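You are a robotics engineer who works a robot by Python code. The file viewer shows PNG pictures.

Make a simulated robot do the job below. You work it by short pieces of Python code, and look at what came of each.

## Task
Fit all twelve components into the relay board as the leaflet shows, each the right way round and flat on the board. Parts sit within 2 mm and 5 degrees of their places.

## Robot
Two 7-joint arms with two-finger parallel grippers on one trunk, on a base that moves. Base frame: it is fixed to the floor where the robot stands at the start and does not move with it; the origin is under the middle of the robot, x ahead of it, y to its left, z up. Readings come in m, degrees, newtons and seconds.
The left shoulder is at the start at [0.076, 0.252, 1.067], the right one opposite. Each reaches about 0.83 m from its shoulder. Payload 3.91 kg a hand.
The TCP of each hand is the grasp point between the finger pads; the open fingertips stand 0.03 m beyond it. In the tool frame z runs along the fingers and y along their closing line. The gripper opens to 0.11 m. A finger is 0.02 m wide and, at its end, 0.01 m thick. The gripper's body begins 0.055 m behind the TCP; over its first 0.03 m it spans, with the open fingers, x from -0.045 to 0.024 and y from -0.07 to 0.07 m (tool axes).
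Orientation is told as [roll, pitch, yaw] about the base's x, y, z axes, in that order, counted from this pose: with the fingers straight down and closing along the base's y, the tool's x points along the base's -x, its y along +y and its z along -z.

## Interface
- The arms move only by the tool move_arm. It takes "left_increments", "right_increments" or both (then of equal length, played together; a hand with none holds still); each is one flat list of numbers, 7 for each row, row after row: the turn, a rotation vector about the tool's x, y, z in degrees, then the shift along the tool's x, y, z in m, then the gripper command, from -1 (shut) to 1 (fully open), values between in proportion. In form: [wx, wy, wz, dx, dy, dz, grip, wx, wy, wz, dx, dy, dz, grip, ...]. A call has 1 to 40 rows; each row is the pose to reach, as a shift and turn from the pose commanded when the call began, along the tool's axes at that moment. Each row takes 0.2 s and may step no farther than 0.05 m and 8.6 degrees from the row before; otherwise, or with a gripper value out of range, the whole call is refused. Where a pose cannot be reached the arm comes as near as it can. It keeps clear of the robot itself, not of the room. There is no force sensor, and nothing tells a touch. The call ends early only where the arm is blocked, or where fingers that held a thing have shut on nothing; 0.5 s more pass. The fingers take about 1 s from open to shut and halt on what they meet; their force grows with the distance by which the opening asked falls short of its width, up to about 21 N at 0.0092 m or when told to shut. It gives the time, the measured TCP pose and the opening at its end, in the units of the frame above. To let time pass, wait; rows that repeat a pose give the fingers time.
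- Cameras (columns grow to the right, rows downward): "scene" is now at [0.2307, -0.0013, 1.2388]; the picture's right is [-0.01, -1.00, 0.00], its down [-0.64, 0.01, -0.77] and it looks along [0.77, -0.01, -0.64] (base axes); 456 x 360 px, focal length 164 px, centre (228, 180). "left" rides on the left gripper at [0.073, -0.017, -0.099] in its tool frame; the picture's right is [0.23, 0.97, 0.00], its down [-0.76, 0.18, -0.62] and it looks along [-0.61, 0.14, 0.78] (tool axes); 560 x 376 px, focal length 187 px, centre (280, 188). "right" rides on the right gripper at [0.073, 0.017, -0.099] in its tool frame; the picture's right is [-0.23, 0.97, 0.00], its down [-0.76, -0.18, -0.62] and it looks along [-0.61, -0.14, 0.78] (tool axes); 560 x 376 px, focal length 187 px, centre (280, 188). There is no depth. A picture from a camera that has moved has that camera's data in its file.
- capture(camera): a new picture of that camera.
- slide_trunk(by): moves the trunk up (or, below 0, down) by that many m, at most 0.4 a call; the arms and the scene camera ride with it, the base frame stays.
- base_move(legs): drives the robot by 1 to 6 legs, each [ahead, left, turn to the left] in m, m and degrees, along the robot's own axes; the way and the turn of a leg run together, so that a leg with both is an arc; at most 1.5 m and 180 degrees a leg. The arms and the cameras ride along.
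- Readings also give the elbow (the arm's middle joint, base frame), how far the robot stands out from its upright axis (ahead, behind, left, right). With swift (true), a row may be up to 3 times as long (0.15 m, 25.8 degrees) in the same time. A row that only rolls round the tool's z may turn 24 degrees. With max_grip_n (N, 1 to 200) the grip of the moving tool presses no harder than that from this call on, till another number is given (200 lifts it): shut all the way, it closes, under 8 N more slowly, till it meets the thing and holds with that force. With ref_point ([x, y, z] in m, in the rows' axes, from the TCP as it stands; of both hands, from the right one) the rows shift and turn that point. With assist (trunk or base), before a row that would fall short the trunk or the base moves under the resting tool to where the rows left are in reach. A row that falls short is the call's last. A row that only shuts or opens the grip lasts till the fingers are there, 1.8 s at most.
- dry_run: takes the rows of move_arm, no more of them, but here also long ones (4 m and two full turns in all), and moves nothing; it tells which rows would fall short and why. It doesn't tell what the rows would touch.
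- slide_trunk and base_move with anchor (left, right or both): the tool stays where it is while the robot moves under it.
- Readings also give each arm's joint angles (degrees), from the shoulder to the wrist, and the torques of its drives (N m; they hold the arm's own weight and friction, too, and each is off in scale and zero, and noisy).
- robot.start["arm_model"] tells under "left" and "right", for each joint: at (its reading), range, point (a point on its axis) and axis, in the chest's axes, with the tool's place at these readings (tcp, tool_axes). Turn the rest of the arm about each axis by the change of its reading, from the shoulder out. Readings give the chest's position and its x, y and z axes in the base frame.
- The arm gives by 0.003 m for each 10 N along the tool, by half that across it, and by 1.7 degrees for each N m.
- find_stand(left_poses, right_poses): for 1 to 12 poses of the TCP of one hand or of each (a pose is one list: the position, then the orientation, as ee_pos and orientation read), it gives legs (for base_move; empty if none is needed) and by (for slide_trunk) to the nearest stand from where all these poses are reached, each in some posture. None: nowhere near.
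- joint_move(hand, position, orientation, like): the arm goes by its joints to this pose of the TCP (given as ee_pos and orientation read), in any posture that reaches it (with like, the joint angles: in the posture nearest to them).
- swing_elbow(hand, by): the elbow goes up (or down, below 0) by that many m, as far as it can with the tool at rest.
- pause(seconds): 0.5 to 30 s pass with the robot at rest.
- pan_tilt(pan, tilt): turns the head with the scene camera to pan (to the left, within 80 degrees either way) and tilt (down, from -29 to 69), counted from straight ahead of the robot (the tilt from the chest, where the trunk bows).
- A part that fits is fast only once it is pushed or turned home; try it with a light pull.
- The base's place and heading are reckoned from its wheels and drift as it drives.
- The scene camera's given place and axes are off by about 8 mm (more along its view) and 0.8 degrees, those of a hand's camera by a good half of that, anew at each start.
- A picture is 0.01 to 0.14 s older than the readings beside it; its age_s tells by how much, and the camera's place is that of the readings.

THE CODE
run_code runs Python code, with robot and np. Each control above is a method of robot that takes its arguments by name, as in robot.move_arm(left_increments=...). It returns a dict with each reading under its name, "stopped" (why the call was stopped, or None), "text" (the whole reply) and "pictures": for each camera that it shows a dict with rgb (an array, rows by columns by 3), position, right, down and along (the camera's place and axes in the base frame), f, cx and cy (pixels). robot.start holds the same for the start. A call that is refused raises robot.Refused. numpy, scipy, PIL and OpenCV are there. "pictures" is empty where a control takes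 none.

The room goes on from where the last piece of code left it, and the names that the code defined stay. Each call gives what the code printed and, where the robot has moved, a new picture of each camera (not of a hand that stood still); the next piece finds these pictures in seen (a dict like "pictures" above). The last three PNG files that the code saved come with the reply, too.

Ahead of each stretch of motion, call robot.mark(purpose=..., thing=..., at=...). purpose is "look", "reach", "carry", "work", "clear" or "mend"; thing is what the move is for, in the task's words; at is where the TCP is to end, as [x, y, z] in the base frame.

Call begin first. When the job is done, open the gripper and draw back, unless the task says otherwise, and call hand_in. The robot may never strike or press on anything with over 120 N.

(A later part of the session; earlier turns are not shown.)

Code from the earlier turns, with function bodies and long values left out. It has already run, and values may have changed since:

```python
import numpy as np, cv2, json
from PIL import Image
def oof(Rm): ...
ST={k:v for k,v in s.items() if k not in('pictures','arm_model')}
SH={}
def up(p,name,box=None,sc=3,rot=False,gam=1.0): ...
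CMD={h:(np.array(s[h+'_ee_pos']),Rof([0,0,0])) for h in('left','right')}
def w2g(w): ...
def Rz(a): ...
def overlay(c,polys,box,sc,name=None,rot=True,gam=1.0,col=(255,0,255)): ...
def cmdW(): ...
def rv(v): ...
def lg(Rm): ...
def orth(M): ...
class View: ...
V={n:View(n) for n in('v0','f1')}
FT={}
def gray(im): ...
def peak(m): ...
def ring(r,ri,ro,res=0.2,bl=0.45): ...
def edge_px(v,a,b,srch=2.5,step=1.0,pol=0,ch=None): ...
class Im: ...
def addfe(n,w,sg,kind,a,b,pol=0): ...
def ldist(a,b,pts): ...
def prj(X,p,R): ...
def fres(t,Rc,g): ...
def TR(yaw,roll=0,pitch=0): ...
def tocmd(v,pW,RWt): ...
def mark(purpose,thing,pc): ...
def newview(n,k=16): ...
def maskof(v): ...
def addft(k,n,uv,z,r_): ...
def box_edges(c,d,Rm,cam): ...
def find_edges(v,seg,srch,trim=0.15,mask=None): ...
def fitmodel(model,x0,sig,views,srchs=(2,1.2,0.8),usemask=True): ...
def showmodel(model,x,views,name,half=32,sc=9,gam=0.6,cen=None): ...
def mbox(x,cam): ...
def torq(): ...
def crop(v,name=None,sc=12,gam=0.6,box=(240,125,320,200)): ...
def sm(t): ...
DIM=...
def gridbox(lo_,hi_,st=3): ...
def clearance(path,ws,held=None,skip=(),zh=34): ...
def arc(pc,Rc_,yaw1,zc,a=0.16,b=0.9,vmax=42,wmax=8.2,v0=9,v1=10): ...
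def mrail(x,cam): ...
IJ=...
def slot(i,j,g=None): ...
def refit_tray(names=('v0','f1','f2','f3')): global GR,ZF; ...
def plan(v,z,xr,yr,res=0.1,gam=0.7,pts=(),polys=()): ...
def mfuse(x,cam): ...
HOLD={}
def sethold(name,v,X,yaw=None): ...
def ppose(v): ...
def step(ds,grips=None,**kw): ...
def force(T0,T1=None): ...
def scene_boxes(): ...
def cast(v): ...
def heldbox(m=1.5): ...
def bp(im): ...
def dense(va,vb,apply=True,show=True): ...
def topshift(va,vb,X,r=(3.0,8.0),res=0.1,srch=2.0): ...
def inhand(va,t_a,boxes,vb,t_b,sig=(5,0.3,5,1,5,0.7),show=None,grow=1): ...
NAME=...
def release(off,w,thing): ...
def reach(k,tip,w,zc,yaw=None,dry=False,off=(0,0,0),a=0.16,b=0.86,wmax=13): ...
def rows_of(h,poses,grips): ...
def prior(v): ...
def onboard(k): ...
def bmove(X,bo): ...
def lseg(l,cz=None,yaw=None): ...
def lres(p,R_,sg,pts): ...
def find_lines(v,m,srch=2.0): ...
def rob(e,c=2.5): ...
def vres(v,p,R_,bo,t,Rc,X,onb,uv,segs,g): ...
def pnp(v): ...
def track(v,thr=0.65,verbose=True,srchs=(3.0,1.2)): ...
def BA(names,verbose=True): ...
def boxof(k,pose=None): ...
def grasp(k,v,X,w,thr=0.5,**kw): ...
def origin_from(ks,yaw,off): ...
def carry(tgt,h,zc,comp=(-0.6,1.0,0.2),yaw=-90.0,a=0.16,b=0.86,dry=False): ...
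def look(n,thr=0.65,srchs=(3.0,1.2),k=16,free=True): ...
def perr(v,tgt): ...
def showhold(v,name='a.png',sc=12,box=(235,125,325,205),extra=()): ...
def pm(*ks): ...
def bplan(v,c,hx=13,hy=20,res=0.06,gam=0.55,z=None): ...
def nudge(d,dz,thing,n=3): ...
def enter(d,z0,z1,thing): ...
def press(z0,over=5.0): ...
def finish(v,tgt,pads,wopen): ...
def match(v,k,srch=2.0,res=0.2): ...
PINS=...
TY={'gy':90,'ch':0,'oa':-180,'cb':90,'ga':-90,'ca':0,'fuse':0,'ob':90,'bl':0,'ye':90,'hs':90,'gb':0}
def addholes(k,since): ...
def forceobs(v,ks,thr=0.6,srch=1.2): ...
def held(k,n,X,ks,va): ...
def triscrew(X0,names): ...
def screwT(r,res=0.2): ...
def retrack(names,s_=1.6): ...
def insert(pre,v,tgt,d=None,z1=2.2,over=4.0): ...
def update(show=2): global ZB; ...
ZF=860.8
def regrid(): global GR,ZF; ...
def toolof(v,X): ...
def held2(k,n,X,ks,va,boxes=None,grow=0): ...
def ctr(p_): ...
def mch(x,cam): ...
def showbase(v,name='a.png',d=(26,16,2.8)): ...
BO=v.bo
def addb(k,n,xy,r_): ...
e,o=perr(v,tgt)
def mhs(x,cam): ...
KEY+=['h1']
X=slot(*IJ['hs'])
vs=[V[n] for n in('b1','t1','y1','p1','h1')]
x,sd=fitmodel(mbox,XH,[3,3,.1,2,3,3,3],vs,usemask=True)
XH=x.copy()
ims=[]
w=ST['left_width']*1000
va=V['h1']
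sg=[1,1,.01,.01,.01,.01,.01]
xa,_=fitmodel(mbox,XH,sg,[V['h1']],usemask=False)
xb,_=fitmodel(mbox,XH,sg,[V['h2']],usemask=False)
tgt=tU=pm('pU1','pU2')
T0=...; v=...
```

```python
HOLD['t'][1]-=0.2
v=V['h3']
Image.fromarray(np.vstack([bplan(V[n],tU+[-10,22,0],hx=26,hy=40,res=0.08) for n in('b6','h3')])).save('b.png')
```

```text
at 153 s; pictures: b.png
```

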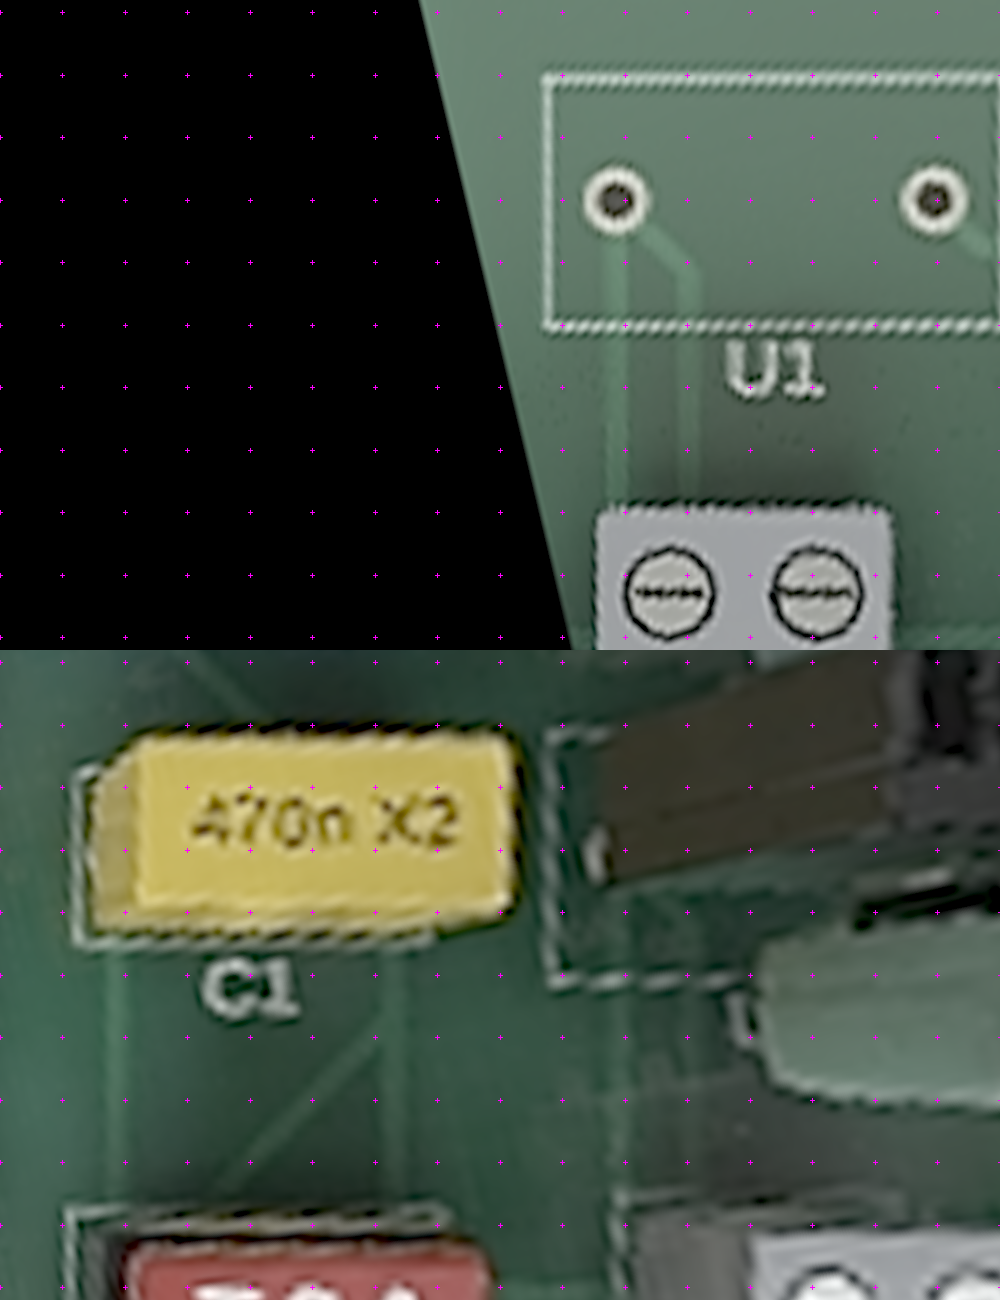

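```python
addb('b_Ufl','b6',tU[:2]+[-9.7,18.0],2.6);addb('b_Ubl','b6',tU[:2]+[9.5,18.3],2.4)
addb('b_C1','g3',tU[:2]+[-10.6,42.0],3.0)
for n in('g3','f4','g10','y3','t3','c3','h3'): 
    print(n,V[n].bo.round(2),[(k,None if (o:=match(V[n],k,1.2)) is None else (round(float(o[1]),2),o[2][:2].round(2))) for k in('b_Ufl','b_Ubl','b_C1')])
v=V['h3'];track(v,srchs=(1.2,));print(list(v.obs));perr(v,tgt)
sg=[1,1,1,.01,.01,.01,.01]
def hsfit(v):
    Xp,o=ppose(v);x0=np.r_[Xp+Rz(o[2])@[0,2.99,0],o[2],XH[4:]];x,sd=fitmodel(mbox,x0,sg,[v],usemask=False);print(v.name,'box shift (part axes)',((x-x0)[:3]@Rz(o[2])).round(2));return x
hsfit(V['h2']);x=hsfit(v);showmodel(mbox,x,[v],'a.png',half=50,sc=10,gam=0.45);
```

```text
g3 [-0.28 -0.38  0.04] [('b_Ufl', (0.93, array([-0.02, -0.07]))), ('b_Ubl', (0.95, array([0.01, 0.04]))), ('b_C1', (0.99, array([-0.01,  0.01])))]
f4 [ 0.  0. -0.] [('b_Ufl', (0.0, array([-1.2,  1.2]))), ('b_Ubl', (0.89, array([0.05, 0.02]))), ('b_C1', (0.93, array([ 0.03, -0.02])))]
g10 [-0.34 -0.3   0.03] [('b_Ufl', (0.92, array([ 0.08, -0.07]))), ('b_Ubl', (0.96, array([0.03, 0.04]))), ('b_C1', (0.97, array([-0.02, -0.05])))]
y3 [-0.1  -0.32  0.05] [('b_Ufl', (0.0, array([-1.2, -0.2]))), ('b_Ubl', (0.0, array([-0.2, -1.2]))), ('b_C1', (0.48, array([0.01, 0.28])))]
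t3 [-0.26 -0.26 -0.  ] [('b_Ufl', (0.52, array([-0.  , -0.56]))), ('b_Ubl', (0.59, array([ 0.38, -0.33]))), ('b_C1', (0.43, array([-0.2 , -0.02])))]
c3 [-0.38 -0.08  0.03] [('b_Ufl', (0.97, array([ 0.16, -0.04]))), ('b_Ubl', (0.98, array([-0.03, -0.06]))), ('b_C1', (0.28, array([-0.57, -0.05])))]
h3 [0. 0. 0.] [('b_Ufl', (0.89, array([-0.36, -0.21]))), ('b_Ubl', (0.89, array([-0.33, -0.23]))), ('b_C1', (0.96, array([-0.41, -0.25])))]
h3 4 feat ['rB', 'sL'] med px 0.05 {} TCP [ 648.03 -349.14  924.43] [ -0.1   -0.02 -89.75] -read [-0.33 -0.06  0.44] -cmd [-1.66  0.41 -0.29] board [-0.31 -0.2   0.06]
['fx1', 'fx2', 'b_Ufl', 'b_C1']
h3 part - place [-0.7  -0.27  6.41] tilt [-0.1  -0.02] yaw err 0.03
h2 box shift (part axes) [-0.11 -0.03  0.36]
h3 box shift (part axes) [-0.42 -0.11  0.26]
at 153 s; pictures: a.png
```

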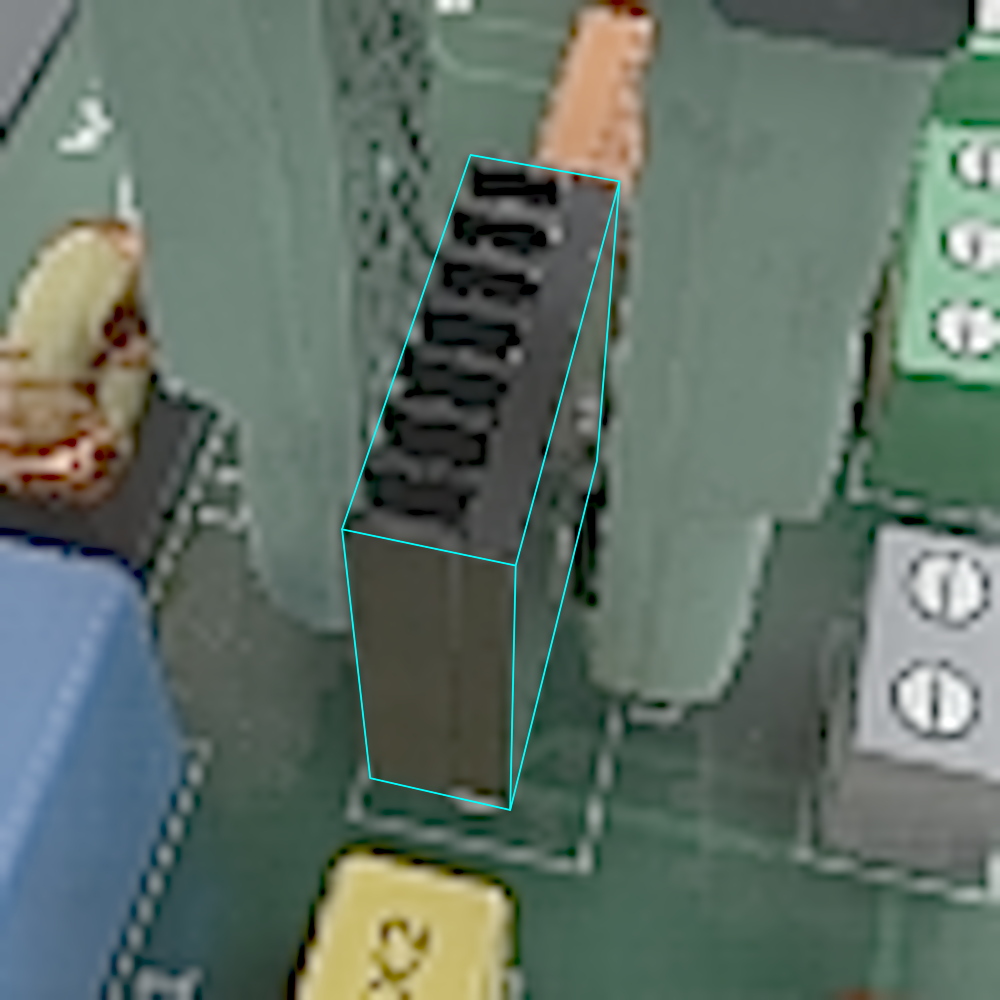

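```python
v=insert('h',V['h3'],tgt,d=[0.5,0.05]);x=hsfit(v);showmodel(mbox,x,[v],'a.png',half=50,sc=10,gam=0.45);
```

```text
h3 part - place [-0.7  -0.27  6.41] tilt [-0.1  -0.02] yaw err 0.03
t 153.7 cmd [ 0.7252 -0.1378  0.9205] [  0.     0.   -72.15] read [0.7254, -0.1383, 0.9216] [-0.2, 0.0, -72.2] w 0.0156
torque [12.62 -2.55  7.76 -0.33  0.02  0.2  -0.08]
h_in 3 feat ['sL'] med px 0.14 {} TCP [ 648.85 -349.43  921.55] [ -0.19   0.03 -89.74] -read [-1.25  0.33 -0.11] -cmd [-1.34  0.07  1.03] board [-0.31 -0.37  0.07]
h_in part - place [ 0.07 -0.35  3.53] tilt [-0.19  0.03] yaw err 0.03
force [ 0.1 -1.8 -1.6]
h_in box shift (part axes) [-0.12 -0.02 -0.1 ]
at 154 s; pictures: scene, a.png
```

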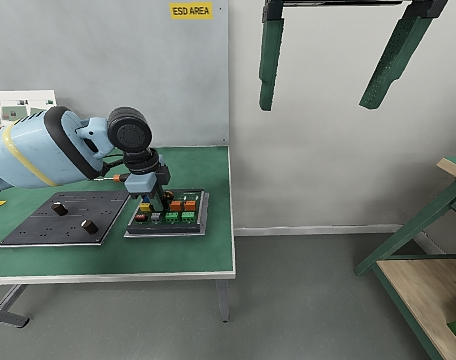

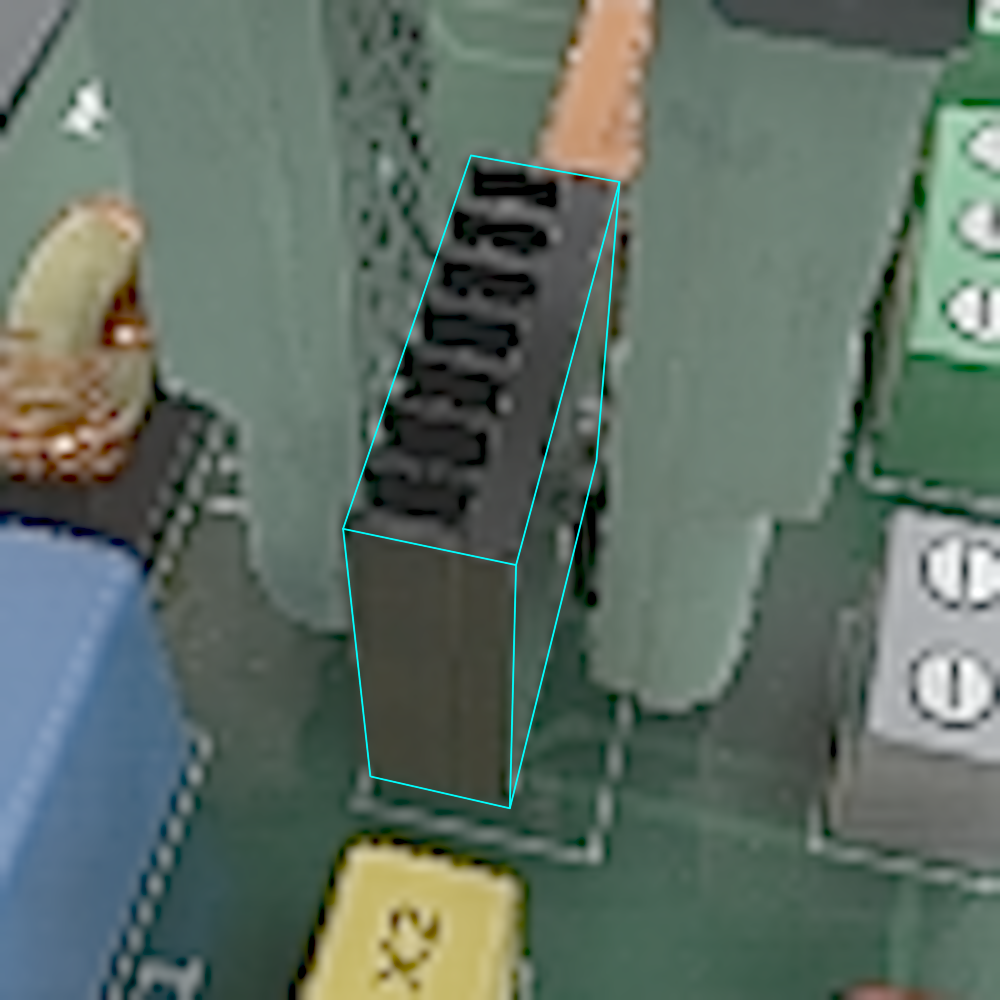

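```python
for n in('t3','t_in','t_in2','t_home','c3','c_in','c_home','h3','h_in'):
    v=V[n];print(n,v.tcp()[0].round(2),oof(v.tcp()[1]).round(2),'cmd',v.cp.round(2),v.bo.round(2),SH[n]['st']['left_joint torques'])
v=V['h_in'];dense(V['h3'],v);perr(v,tgt)
for n in('h3','h_in'):
    print(n,V[n].bo.round(2),[(k,None if (o:=match(V[n],k,1.2)) is None else (round(float(o[1]),2),o[2][:2].round(2))) for k in('b_Ufl','b_Ubl','b_C1','fx1','fx2')])
Image.fromarray(np.vstack([bplan(V[n],tU+[0,12,0],hx=16,hy=28,res=0.06) for n in('h3','h_in')])).save('b.png')
up(V['h_in'].img,'a.png',(190,0,420,230),4,True,.7);
```

```text
t3 [ 690.62 -311.36  932.4 ] [ -0.16   0.02 -89.86] cmd [ 690.82 -312.    932.44] [-0.26 -0.26 -0.  ] [14.4, -0.57, 8.78, -0.48, -0.01, 0.02, -0.08]
t_in [ 690.26 -311.57  927.47] [ -0.18   0.   -89.87] cmd [ 690.4  -312.3   926.63] [-0.1  -0.24  0.01] [14.16, -0.43, 8.69, -0.49, -0.03, 0.02, -0.12]
t_in2 [ 689.52 -311.4   924.64] [ -0.18  -0.13 -89.82] cmd [ 690.4  -312.3   924.53] [0. 0. 0.] [14.29, -1.7, 8.68, -1.01, -0.02, -0.09, -0.12]
t_home [ 689.48 -311.54  924.48] [ -0.05   0.04 -89.82] cmd [ 690.4  -312.3   920.79] [0. 0. 0.] [11.55, -1.57, 6.6, -0.8, -0.06, 0.19, -0.14]
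c3 [ 690.18 -358.49  921.98] [ -0.32  -0.12 -89.61] cmd [ 691.31 -358.7   922.75] [-0.38 -0.08  0.03] [14.35, -0.54, 8.17, -0.39, -0.02, 0.02, -0.09]
c_in [ 689.83 -358.43  919.47] [ -0.22  -0.16 -89.54] cmd [ 691.31 -358.7   919.67] [-0.29 -0.19  0.01] [13.74, -1.45, 8.06, -0.95, 0.13, -0.21, -0.16]
c_home [ 689.79 -358.49  916.69] [ -0.13  -0.15 -89.52] cmd [ 691.31 -358.7   913.42] [-0.27 -0.14  0.02] [11.68, -1.6, 6.34, -0.34, -0.06, 0.1, -0.06]
h3 [ 648.03 -349.14  924.43] [ -0.1   -0.02 -89.75] cmd [ 649.69 -349.55  924.72] [-0.31 -0.2   0.06] [13.24, -1.65, 8.21, -0.67, 0.01, -0.01, -0.08]
h_in [ 648.85 -349.43  921.55] [ -0.19   0.03 -89.74] cmd [ 650.19 -349.5   920.51] [-0.31 -0.37  0.07] [12.62, -2.55, 7.76, -0.33, 0.02, 0.2, -0.08]
  dense h3 h_in 14576 rms 0.025 TCP-cmd [-1.3   0.15  1.43]
h_in part - place [ 0.13 -0.28  3.92] tilt [-0.16  0.02] yaw err 0.07
h3 [-0.31 -0.2   0.06] [('b_Ufl', (0.89, array([-0.  ,  0.02]))), ('b_Ubl', (0.89, array([ 0.03, -0.04]))), ('b_C1', (0.96, array([-0.03, -0.02]))), ('fx1', (0.82, array([ 0.01, -0.01]))), ('fx2', (0.84, array([ 0.02, -0.02])))]
h_in [-0.31 -0.37  0.07] [('b_Ufl', (0.86, array([ 0.09, -0.06]))), ('b_Ubl', (0.89, array([ 0.09, -0.11]))), ('b_C1', (0.96, array([ 0.02, -0.06]))), ('fx1', (0.8, array([0.2, 0.2]))), ('fx2', (0.84, array([0.05, 0.07])))]
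at 154 s; pictures: b.png, a.png
```

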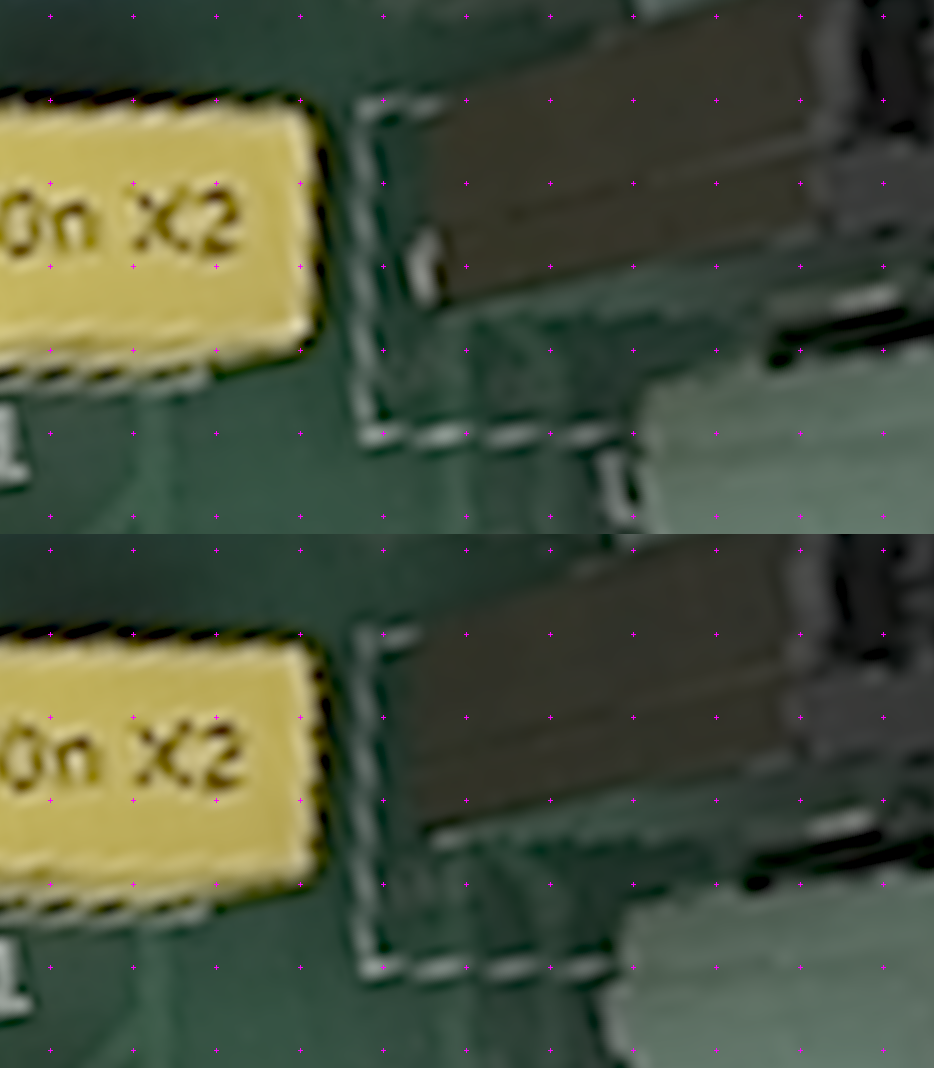

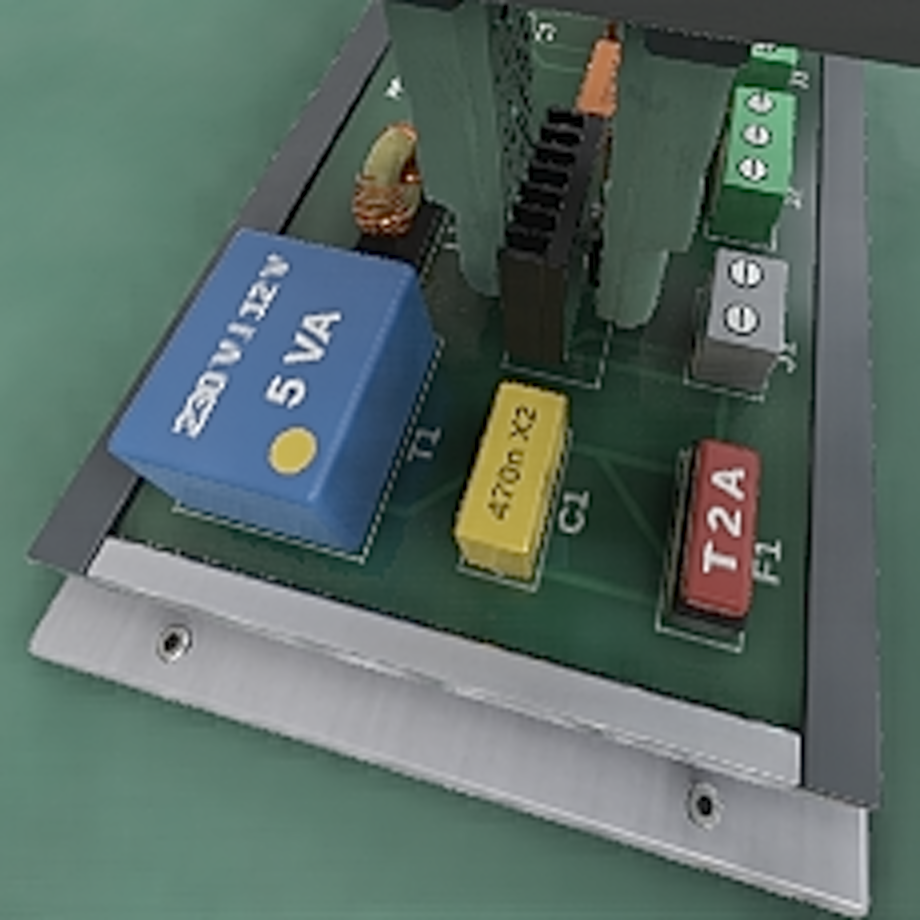

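```python
mark('work',NAME['hs'],CMD['left'][0]-[0,0,0.003])
step([[0,0.3,-0.2],[-0.05,0.55,-0.5],[-0.1,0.65,-1.0]]);v=look('h_in2',free=False);e,o=perr(v,tgt);print(force(T0));x=hsfit(v);showmodel(mbox,x,[v],'a.png',half=50,sc=10,gam=0.45);
```

```text
t 154.4 cmd [ 0.7249 -0.1372  0.9195] [  0.     0.   -72.15] read [0.7244, -0.1371, 0.9195] [-0.1, 0.0, -72.2] w 0.0156
torque [13.08 -1.15  8.56 -0.55  0.06  0.18 -0.11]
h_in2 3 feat ['rB', 'sL'] med px 0.13 {} TCP [ 648.69 -349.29  920.01] [ -0.11  -0.05 -89.77] -read [-0.71 -0.63 -0.23] -cmd [-1.4  -0.44  0.5 ] board [-0.3  -0.42  0.07]
h_in2 part - place [-0.04 -0.22  1.99] tilt [-0.11 -0.05] yaw err -0.0
[-0.3  0.6  0.3]
h_in2 box shift (part axes) [-1.41 -0.17  0.23]
at 154 s; pictures: scene, a.png
```

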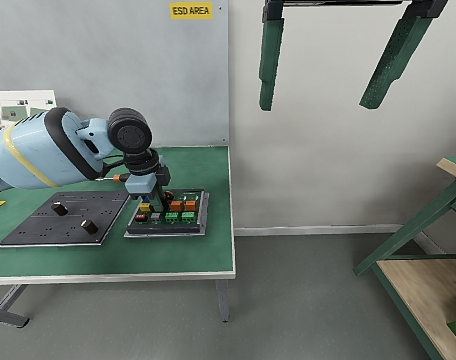

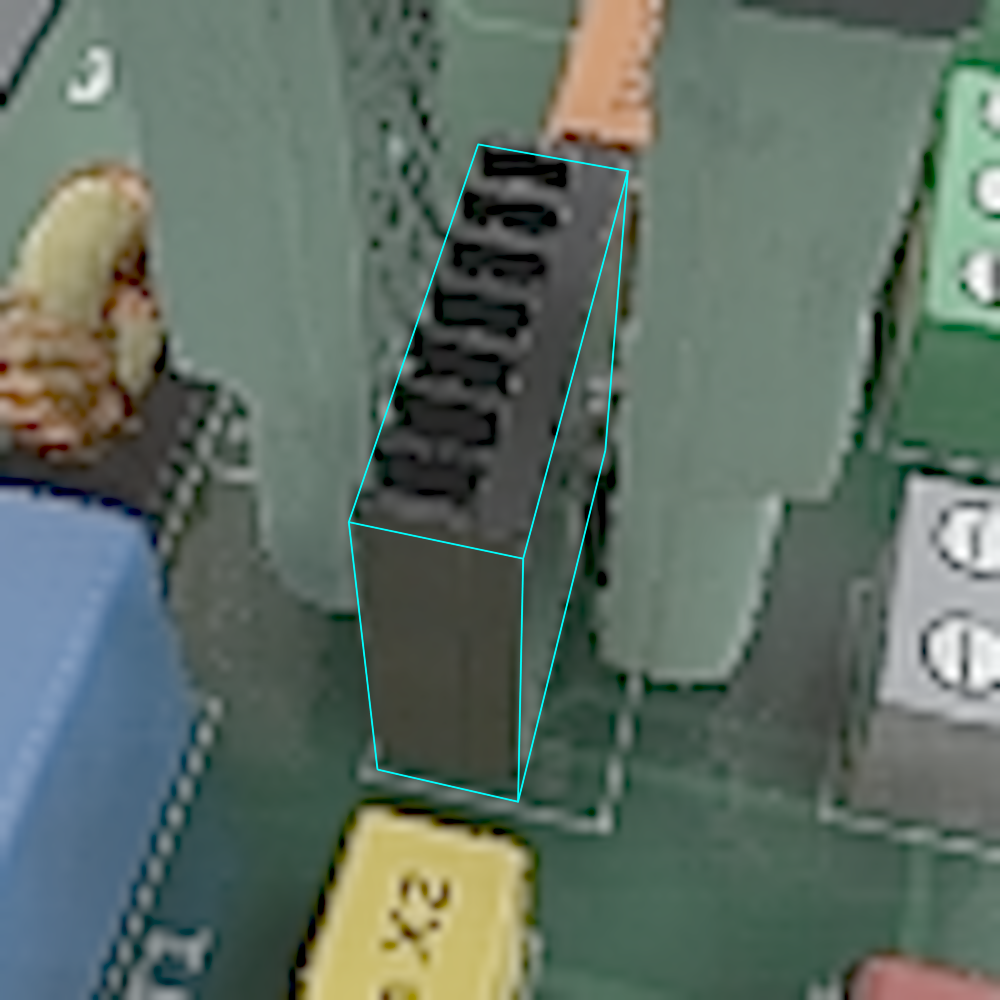

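```python
press(e[2]-0.5,4.0);v=look('h_home',free=False);e,o=perr(v,tgt);print('force',force(T0))
Image.fromarray(np.hstack([up(V[n].img,None,(255,120,315,215),8,True,.5) for n in('h3','h_in2','h_home')])).save('b.png');showhold(v)
```

```text
t 155.3 cmd [ 0.7249 -0.1372  0.914 ] [  0.     0.   -72.15] read [0.7238, -0.1388, 0.9189] [0.0, -0.1, -72.2] w 0.0156
torque [10.28 -2.01  5.77 -0.72 -0.08  0.15 -0.11]
h_home 3 feat ['rB', 'sL'] med px 0.1 {} TCP [ 648.59 -348.59  918.38] [  0.03  -0.09 -89.74] -read [-0.05  0.18  0.22] -cmd [-1.5   0.26  4.36] board [-0.31 -0.39  0.07]
h_home part - place [-0.04  0.42  0.35] tilt [ 0.03 -0.09] yaw err 0.02
force [ 0.9 -0.7 -7.2]
at 155 s; pictures: scene, b.png, a.png
```

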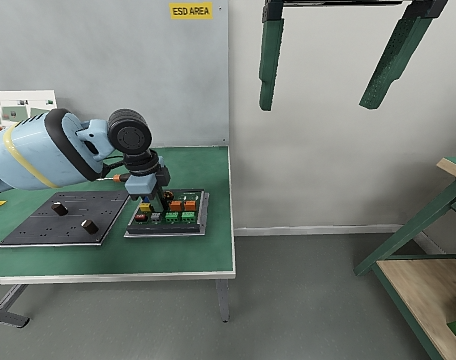

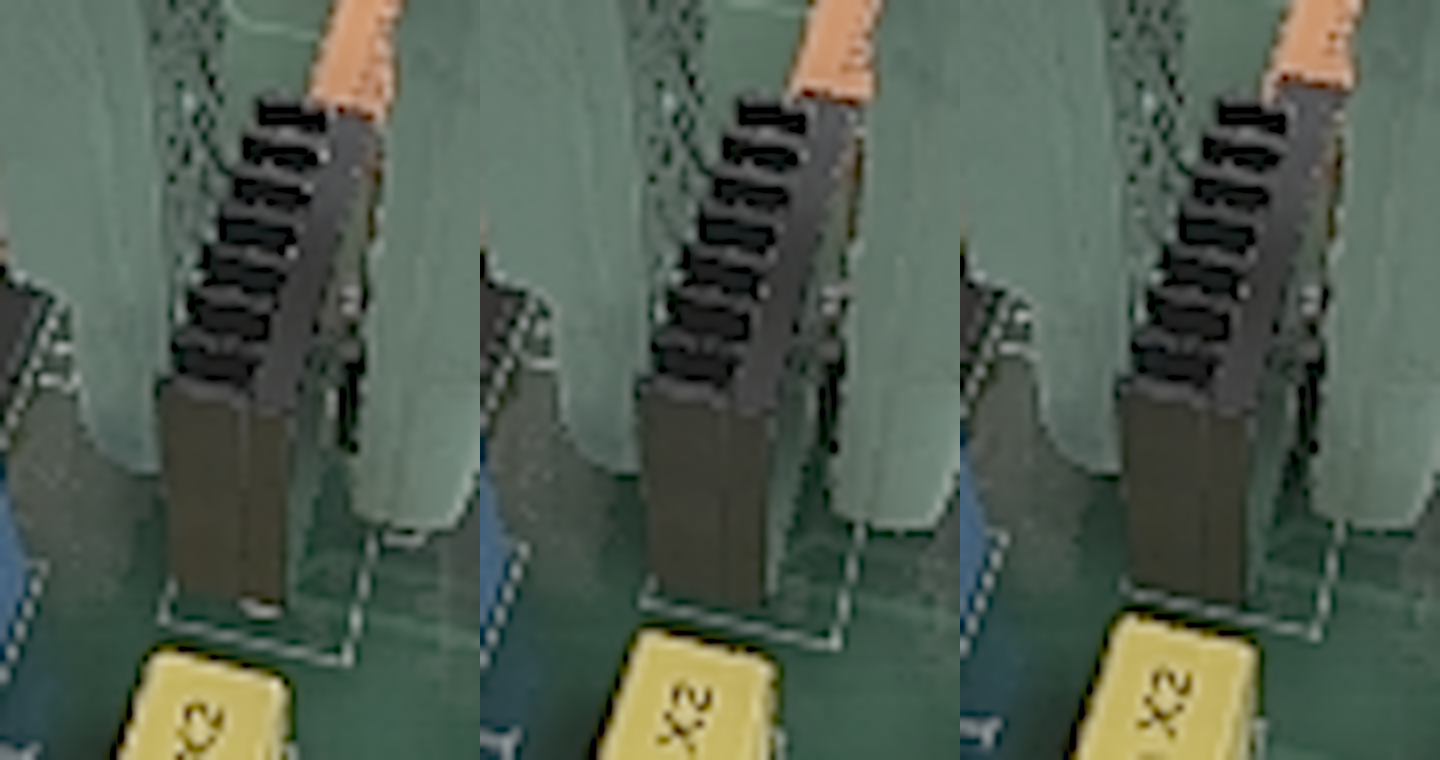

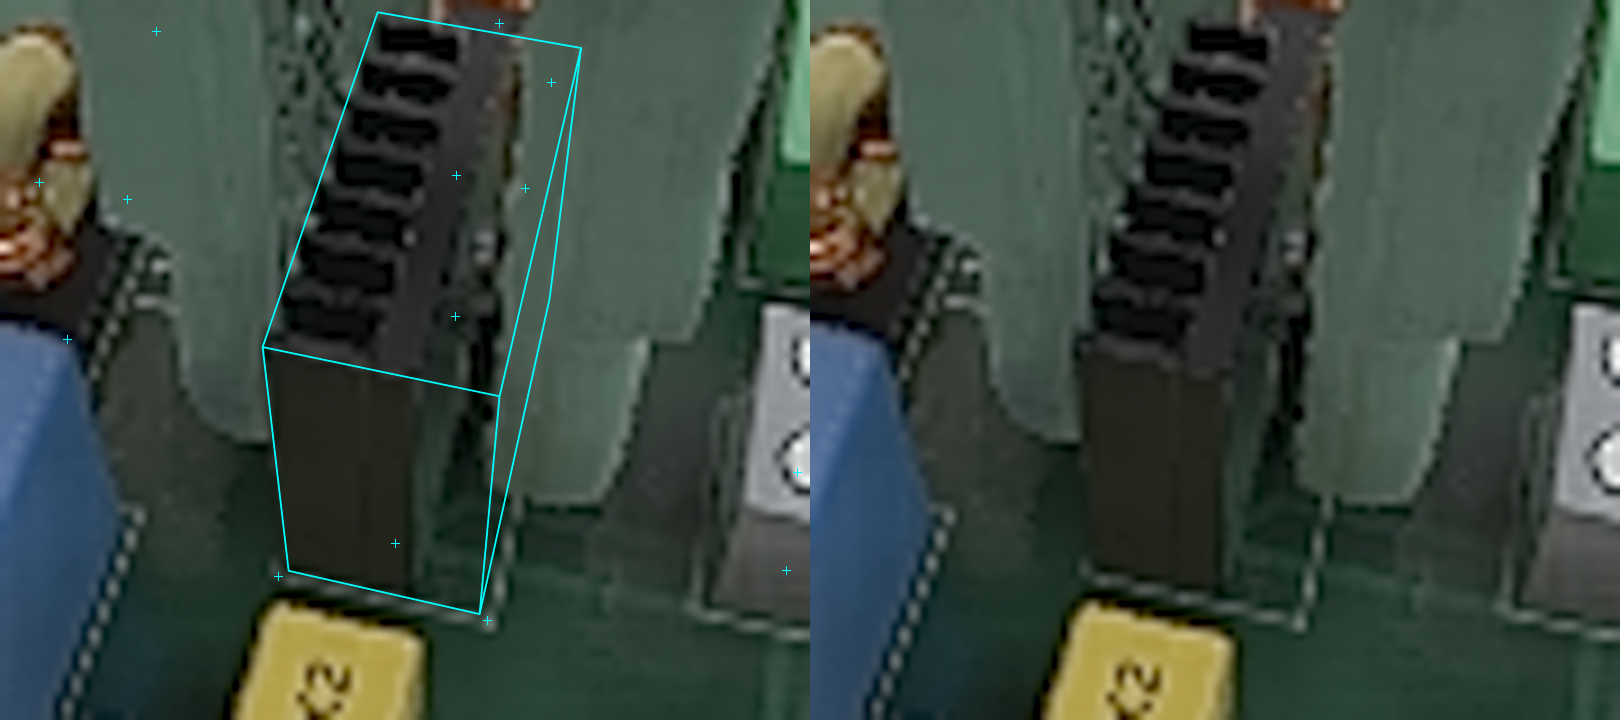

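```python
finish(V['h_home'],tgt,('pU1','pU2'),24);v=look('h6');BO=v.bo.copy();addholes('hs',148)
tC2=FT['pC1']['X']+[0,-5,0];tC3=FT['pD1']['X']+[0,-5,0];print(tC2,tC3,FT['pC2'],FT['pD2'])
for n in V:
    v=V[n];uv=v.pr(tC3);d=np.linalg.norm(v.p-tC3)
    if 10<uv[0]<550 and 10<uv[1]<366 and d<260 and not maskof(v)[int(uv[1]),int(uv[0])]: print(n,uv.round(),round(d),(v.p-tC3).round())
Image.fromarray(np.vstack([np.hstack([bplan(V[n],t,hx=17,hy=18,res=0.06) for t in(tC2,tC3)]) for n in('b6','p6')])).save('b.png')
for k in('ca','cb'):
  X=slot(*IJ[k]);print(k,X)
  for n in KEY:
    v=V[n];uv=v.pr(X+[0,0,18]);d=np.linalg.norm(v.p-X)
    if 25<uv[0]<535 and 25<uv[1]<230 and d<260 and not maskof(v)[int(uv[1]),int(uv[0])]: print(n,uv.round(),round(d),(v.p-X).round())
```

```text
t 156.2 cmd [ 0.7249 -0.1372  0.9184] [  0.     0.   -72.15] read [0.7232, -0.1372, 0.9192] [0.0, -0.1, -72.2] w 0.0233
torque [12.85 -1.57  8.13 -0.8  -0.02 -0.01 -0.09]
h6 3 feat ['rB', 'sL'] med px 0.13 {} TCP [ 648.61 -348.24  919.14] [  0.01  -0.11 -89.76] -read [ 0.04 -0.44 -0.04] -cmd [-1.48  0.61  0.76] board [-0.31 -0.3   0.07]
[ 690.2515 -396.6259  878.5365] [ 690.3746 -432.6345  878.5301] {'X': array([ 690.207 , -401.6495,  878.5242]), 'r': 2.0} {'X': array([ 690.4578, -437.6028,  878.5264]), 'r': 2.0}
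a3 [340. 204.] 212 [-95. 121. 146.]
a4 [341. 208.] 208 [-94. 121. 140.]
a5 [341. 208.] 207 [-95. 121. 140.]
a6 [341. 208.] 208 [-95. 121. 140.]
b3 [358. 173.] 191 [-94.  79. 146.]
b_in [360. 177.] 187 [-94.  80. 141.]
b_home [360. 177.] 186 [-94.  80. 139.]
b6 [360. 177.] 186 [-94.  80. 139.]
p3 [322. 165.] 178 [-60.  79. 148.]
p_in [323. 168.] 175 [-59.  80. 143.]
p_home [323. 169.] 173 [-60.  80. 142.]
p6 [325. 169.] 174 [-61.  80. 142.]
ca [655.2329 -57.8642 860.965 ]
f1 [331. 149.] 235 [-81. -77. 207.]
f2 [352. 186.] 177 [-78. -80. 138.]
f3 [353. 189.] 175 [-78. -78. 135.]
g1 [191.  51.] 145 [-44. -17. 138.]
b1 [482. 130.] 200 [ -15. -143.  139.]
b2 [479. 131.] 199 [ -16. -141.  139.]
y1 [195. 155.] 168 [ 46.  80. 140.]
y2 [197. 154.] 167 [ 45.  79. 140.]
o1 [190.  53.] 149 [ 17. -46. 141.]
t1 [198.  54.] 155 [-18.  44. 148.]
cb [ 593.6325 -181.9883  860.965 ]
f1 [218.  50.] 213 [-19.  47. 207.]
f2 [189.  51.] 146 [-16.  45. 138.]
f3 [187.  51.] 144 [-17.  46. 135.]
o1 [351. 184.] 179 [ 79.  79. 141.]
p1 [350. 183.] 180 [ 79. -78. 142.]
c1 [102. 135.] 194 [-80. 107. 141.]
h1 [476. 131.] 200 [141. -17. 141.]
at 156 s; pictures: scene, left, b.png
```

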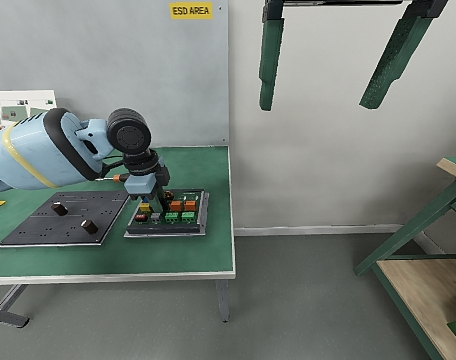

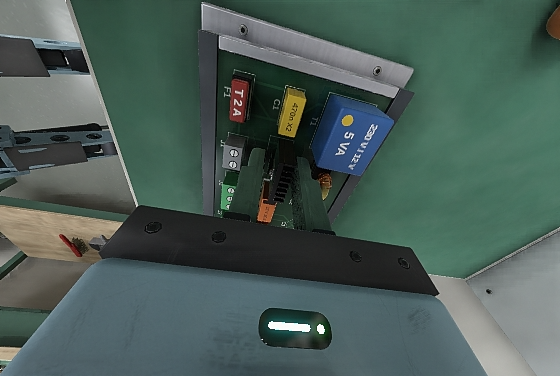

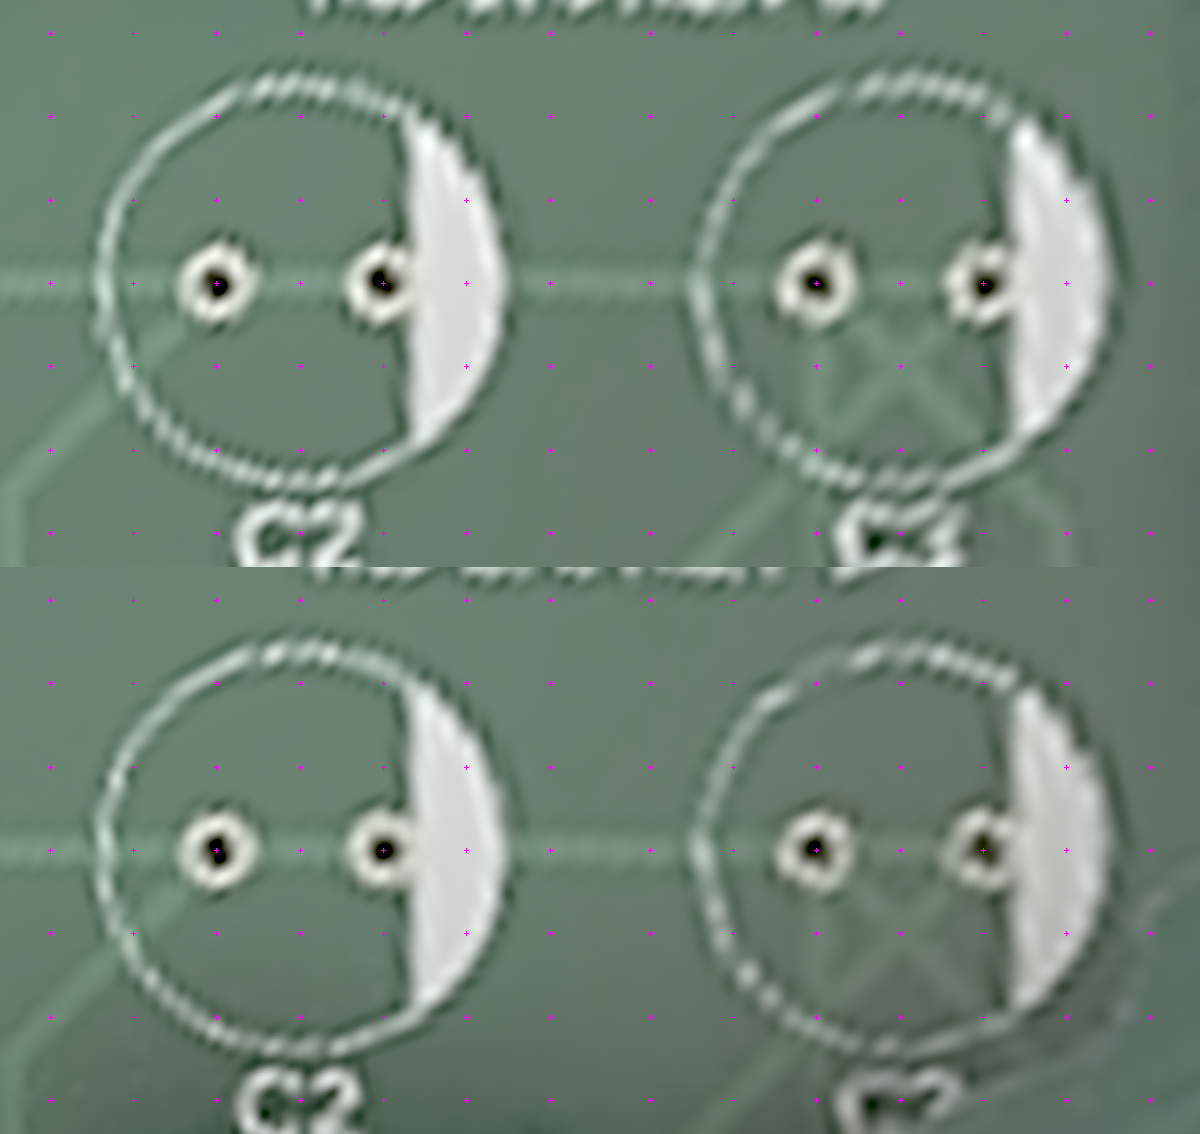

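```python
def mcan(x,cam,N=10):
    # x: cx,cy,cz,yaw,r,h,chord,(tilt x, tilt y)
    c=np.array(x[:3]);r=x[4];h=x[5];Rt=rv([x[7],x[8],0]) if len(x)>7 else np.eye(3);R_=Rt@Rz(x[3]);d=(cam-c)@R_;a0=np.arctan2(d[1],d[0]);D=np.hypot(d[0],d[1]);da=np.arccos(min(r/D,0.999));out=[]
    P=lambda a,z,rr=r:c+R_@np.array([rr*np.cos(a),rr*np.sin(a),z])
    for s_ in(1,-1): out.append((np.array([P(a0+s_*da,0),P(a0+s_*da,h)]),D>2.2*r))
    k=1/(1-(np.pi/N)**2/3)
    for i in range(N):
        a=a0+2*np.pi*i/N;out.append((np.array([P(a-np.pi/N,h,r*k),P(a+np.pi/N,h,r*k)]),np.cos(2*np.pi*i/N)<0))
        out.append((np.array([P(a-np.pi/N,0,r*k),P(a+np.pi/N,0,r*k)]),np.cos(2*np.pi*i/N)>0.5))
    out.append((np.array([c+R_@[x[6],-7,h],c+R_@[x[6],7,h]]),True))
    return out
def cansegs(x,cam):
    c=np.array(x[:3]);r=x[4];h=x[5];Rt=rv([x[7],x[8],0]) if len(x)>7 else np.eye(3);R_=Rt@Rz(x[3]);a=np.linspace(0,2*np.pi,48);M=mcan(x,cam)
    return [c+np.c_[r*np.cos(a),r*np.sin(a),0*a+z]@R_.T for z in(0,h)]+[M[0][0],M[1][0],M[-1][0]]
def showcan(x,views,half=45,sc=5,gam=.5):
    ims=[]
    for v in views:
        c=np.clip(v.pr(np.array(x[:3])+[0,0,19]).round().astype(int),half,[560-half,376-half]);ims.append(overlay(v.cam(),cansegs(x,v.p),(c[0]-half,c[1]-half,c[0]+half,c[1]+half),sc,gam=gam,col=(0,255,255)))
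    return np.hstack(ims)
CV={'ca':('f2','g1','y1','b1'),'cb':('o1','p1','c1','h1')}
Image.fromarray(np.vstack([showcan(np.r_[slot(*IJ[k]),TY[k]+.17,11,36,5.5],[V[n] for n in CV[k]],45,5) for k in CV])).save('a.png')
print({k:FT[k]['X'] for k in('ca1','ca2','cb1','cb2')})
```

```text
{'ca1': array([660.1635, -50.7412, 896.2641]), 'ca2': array([660.3285, -64.9511, 896.1527]), 'cb1': array([ 600.6188, -177.2581,  896.3865]), 'cb2': array([ 586.4465, -177.1664,  896.2203])}
at 156 s; pictures: a.png
```

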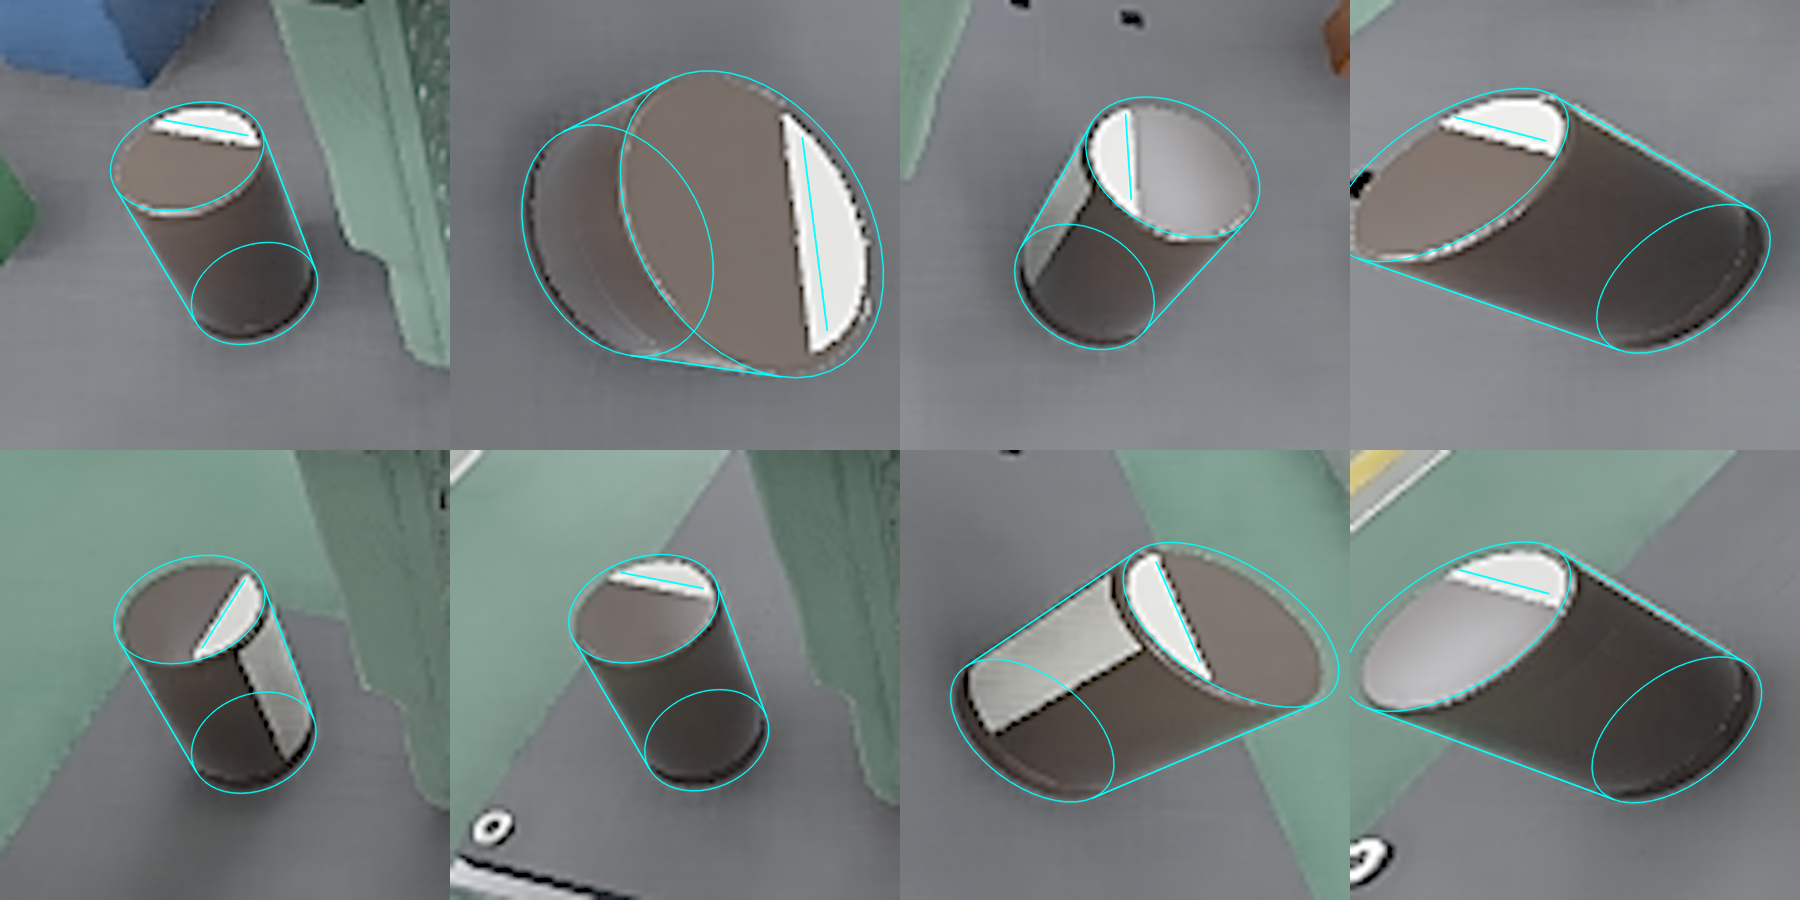

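```python
XC={}
for k in CV:
    x,sd=fitmodel(mcan,np.r_[slot(*IJ[k]),TY[k]+.17,10.7,35.2,4.3],[1,1,.1,3,1,.1,1],[V[n] for n in CV[k]]);XC[k]=x;print(k,x.round(2),sd.round(2),(x[:3]-slot(*IJ[k])).round(2))
    DIM[k]=(21.6,21.6,35.3);PINS[k]=[(-5,0),(5,0)]
reach('ca',tip=9,w=34,zc=978,yaw=0.2,off=(0.1,0.2,-0.3),wmax=8.2,dry=True)
for n in('f2','b1','c1','t1'): print(n,(V[n].tcp()[0]-V[n].cp).round(2),oof(V[n].tcp()[1]).round(2))
```

```text
ca [655.07 -57.81 860.96   0.36  10.46  34.84   4.73] [0.02 0.03 0.05 0.54 0.02 0.06 0.04] [-0.16  0.05 -0.  ]
cb [ 593.59 -181.99  861.05   90.5    10.48   34.77    4.35] [0.03 0.02 0.05 0.92 0.02 0.06 0.06] [-0.04 -0.    0.08]
18 rows; clearance {'gy': 8.1, 'ch': 5.9, 'oa': 18.3, 'ga': 17.2, 'ca': 5.9, 'fuse': 19.7, 'bl': 6.6, 'ye': 19.2, 'hs': 0.8} every row is in reach
f2 [-0.26  0.3  -0.04] [0.18 0.13 0.24]
b1 [-0.01 -0.98  0.37] [0.18 0.09 0.08]
c1 [-0.06  0.39 -0.28] [0.   0.11 0.14]
t1 [-0.7  -0.45  0.69] [0.15 0.13 0.33]
at 156 s; pictures: scene
```

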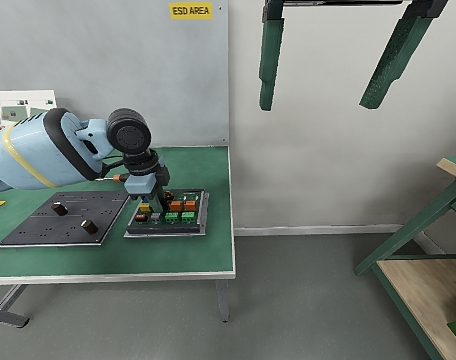

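```python
ok=reach('ca',tip=9,w=34,zc=980,yaw=0.05,off=(0.2,0.0,-0.2),wmax=8.2,a=0.18)
v=look('d1');KEY+=['h3','d1'];update();regrid();X=slot(*IJ['ca']);print(X,v.tcp()[0],oof(v.tcp()[1]))
x,sd=fitmodel(mcan,XC['ca'],[1,1,.1,3,1,.1,1],[V[n] for n in CV['ca']+('d1',)]);XC['ca']=x;print(x.round(2),sd.round(2))
Image.fromarray(showcan(x,[v],45,10)).save('a.png')
```

```text
18 rows; clearance {'gy': 8.1, 'ch': 5.9, 'oa': 18.3, 'ga': 17.2, 'ca': 6.2, 'fuse': 19.7, 'bl': 6.6, 'ye': 19.2, 'hs': 0.8} every row is in reach
t 160.3 cmd [0.6425 0.1419 0.8998] [ 0.   0.  17.7] read [0.6423, 0.1418, 0.9001] [-0.1, 0.2, 17.5] w 0.0338
[125.9, 67.6, -90.9, 87.0, 91.5, -92.9, 19.3]
d1 31 feat ['tF', 'tL', 'tR'] med px 0.13 {'fx1': 1.1, 'h_ch0': 0.7} TCP [655.67 -57.81 900.65] [-0.06  0.25 -0.11] -read [-0.21  0.2  -0.17] -cmd [0.23 0.05 0.88] board [0. 0. 0.]
HE t [  78.96  -17.09 -102.08] [0.13 0.09 0.26] rot [ 0.028 -0.45  -0.327]
{'hw': 9.87, 'dl': 0.54, 'tap': -0.51, 'zb': 878.42, 't': 0.17, 'b': 0.14, 'T': 0.19} {'tF': [562.5, 861.0], 'tB': [748.2, 860.9], 'tL': [35.1, 861.0], 'tR': [-212.7, 860.9], 'rB': [728.3, 880.0], 'rF': [584.3, 880.1], 'sL': [-283.1, 880.7]}
h3 4 px 0.04 lines 0.18 tcp-read [-0.3  -0.05  0.46] [-0.03  0.01 -0.01] tcp-cmd [-1.63  0.42 -0.27] board [-0.26 -0.17  0.07]
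d1 31 px 0.1 lines 0.05 tcp-read [-0.2   0.23 -0.21] [-0.04  0.04 -0.07] tcp-cmd [0.24 0.08 0.84] board [0. 0. 0.]
grid [655.3311 -88.8198  61.9678   0.167 ] 860.9553875882697 rms 0.05 max 0.11
[655.2408 -57.8361 860.9554] [655.6758 -57.7826 900.6095] [-0.0776  0.2544 -0.1139]
[655.1  -57.72 861.03   0.64  10.51  34.59   4.81] [0.02 0.02 0.05 0.55 0.02 0.06 0.04]
at 160 s; pictures: scene, left, a.png
```

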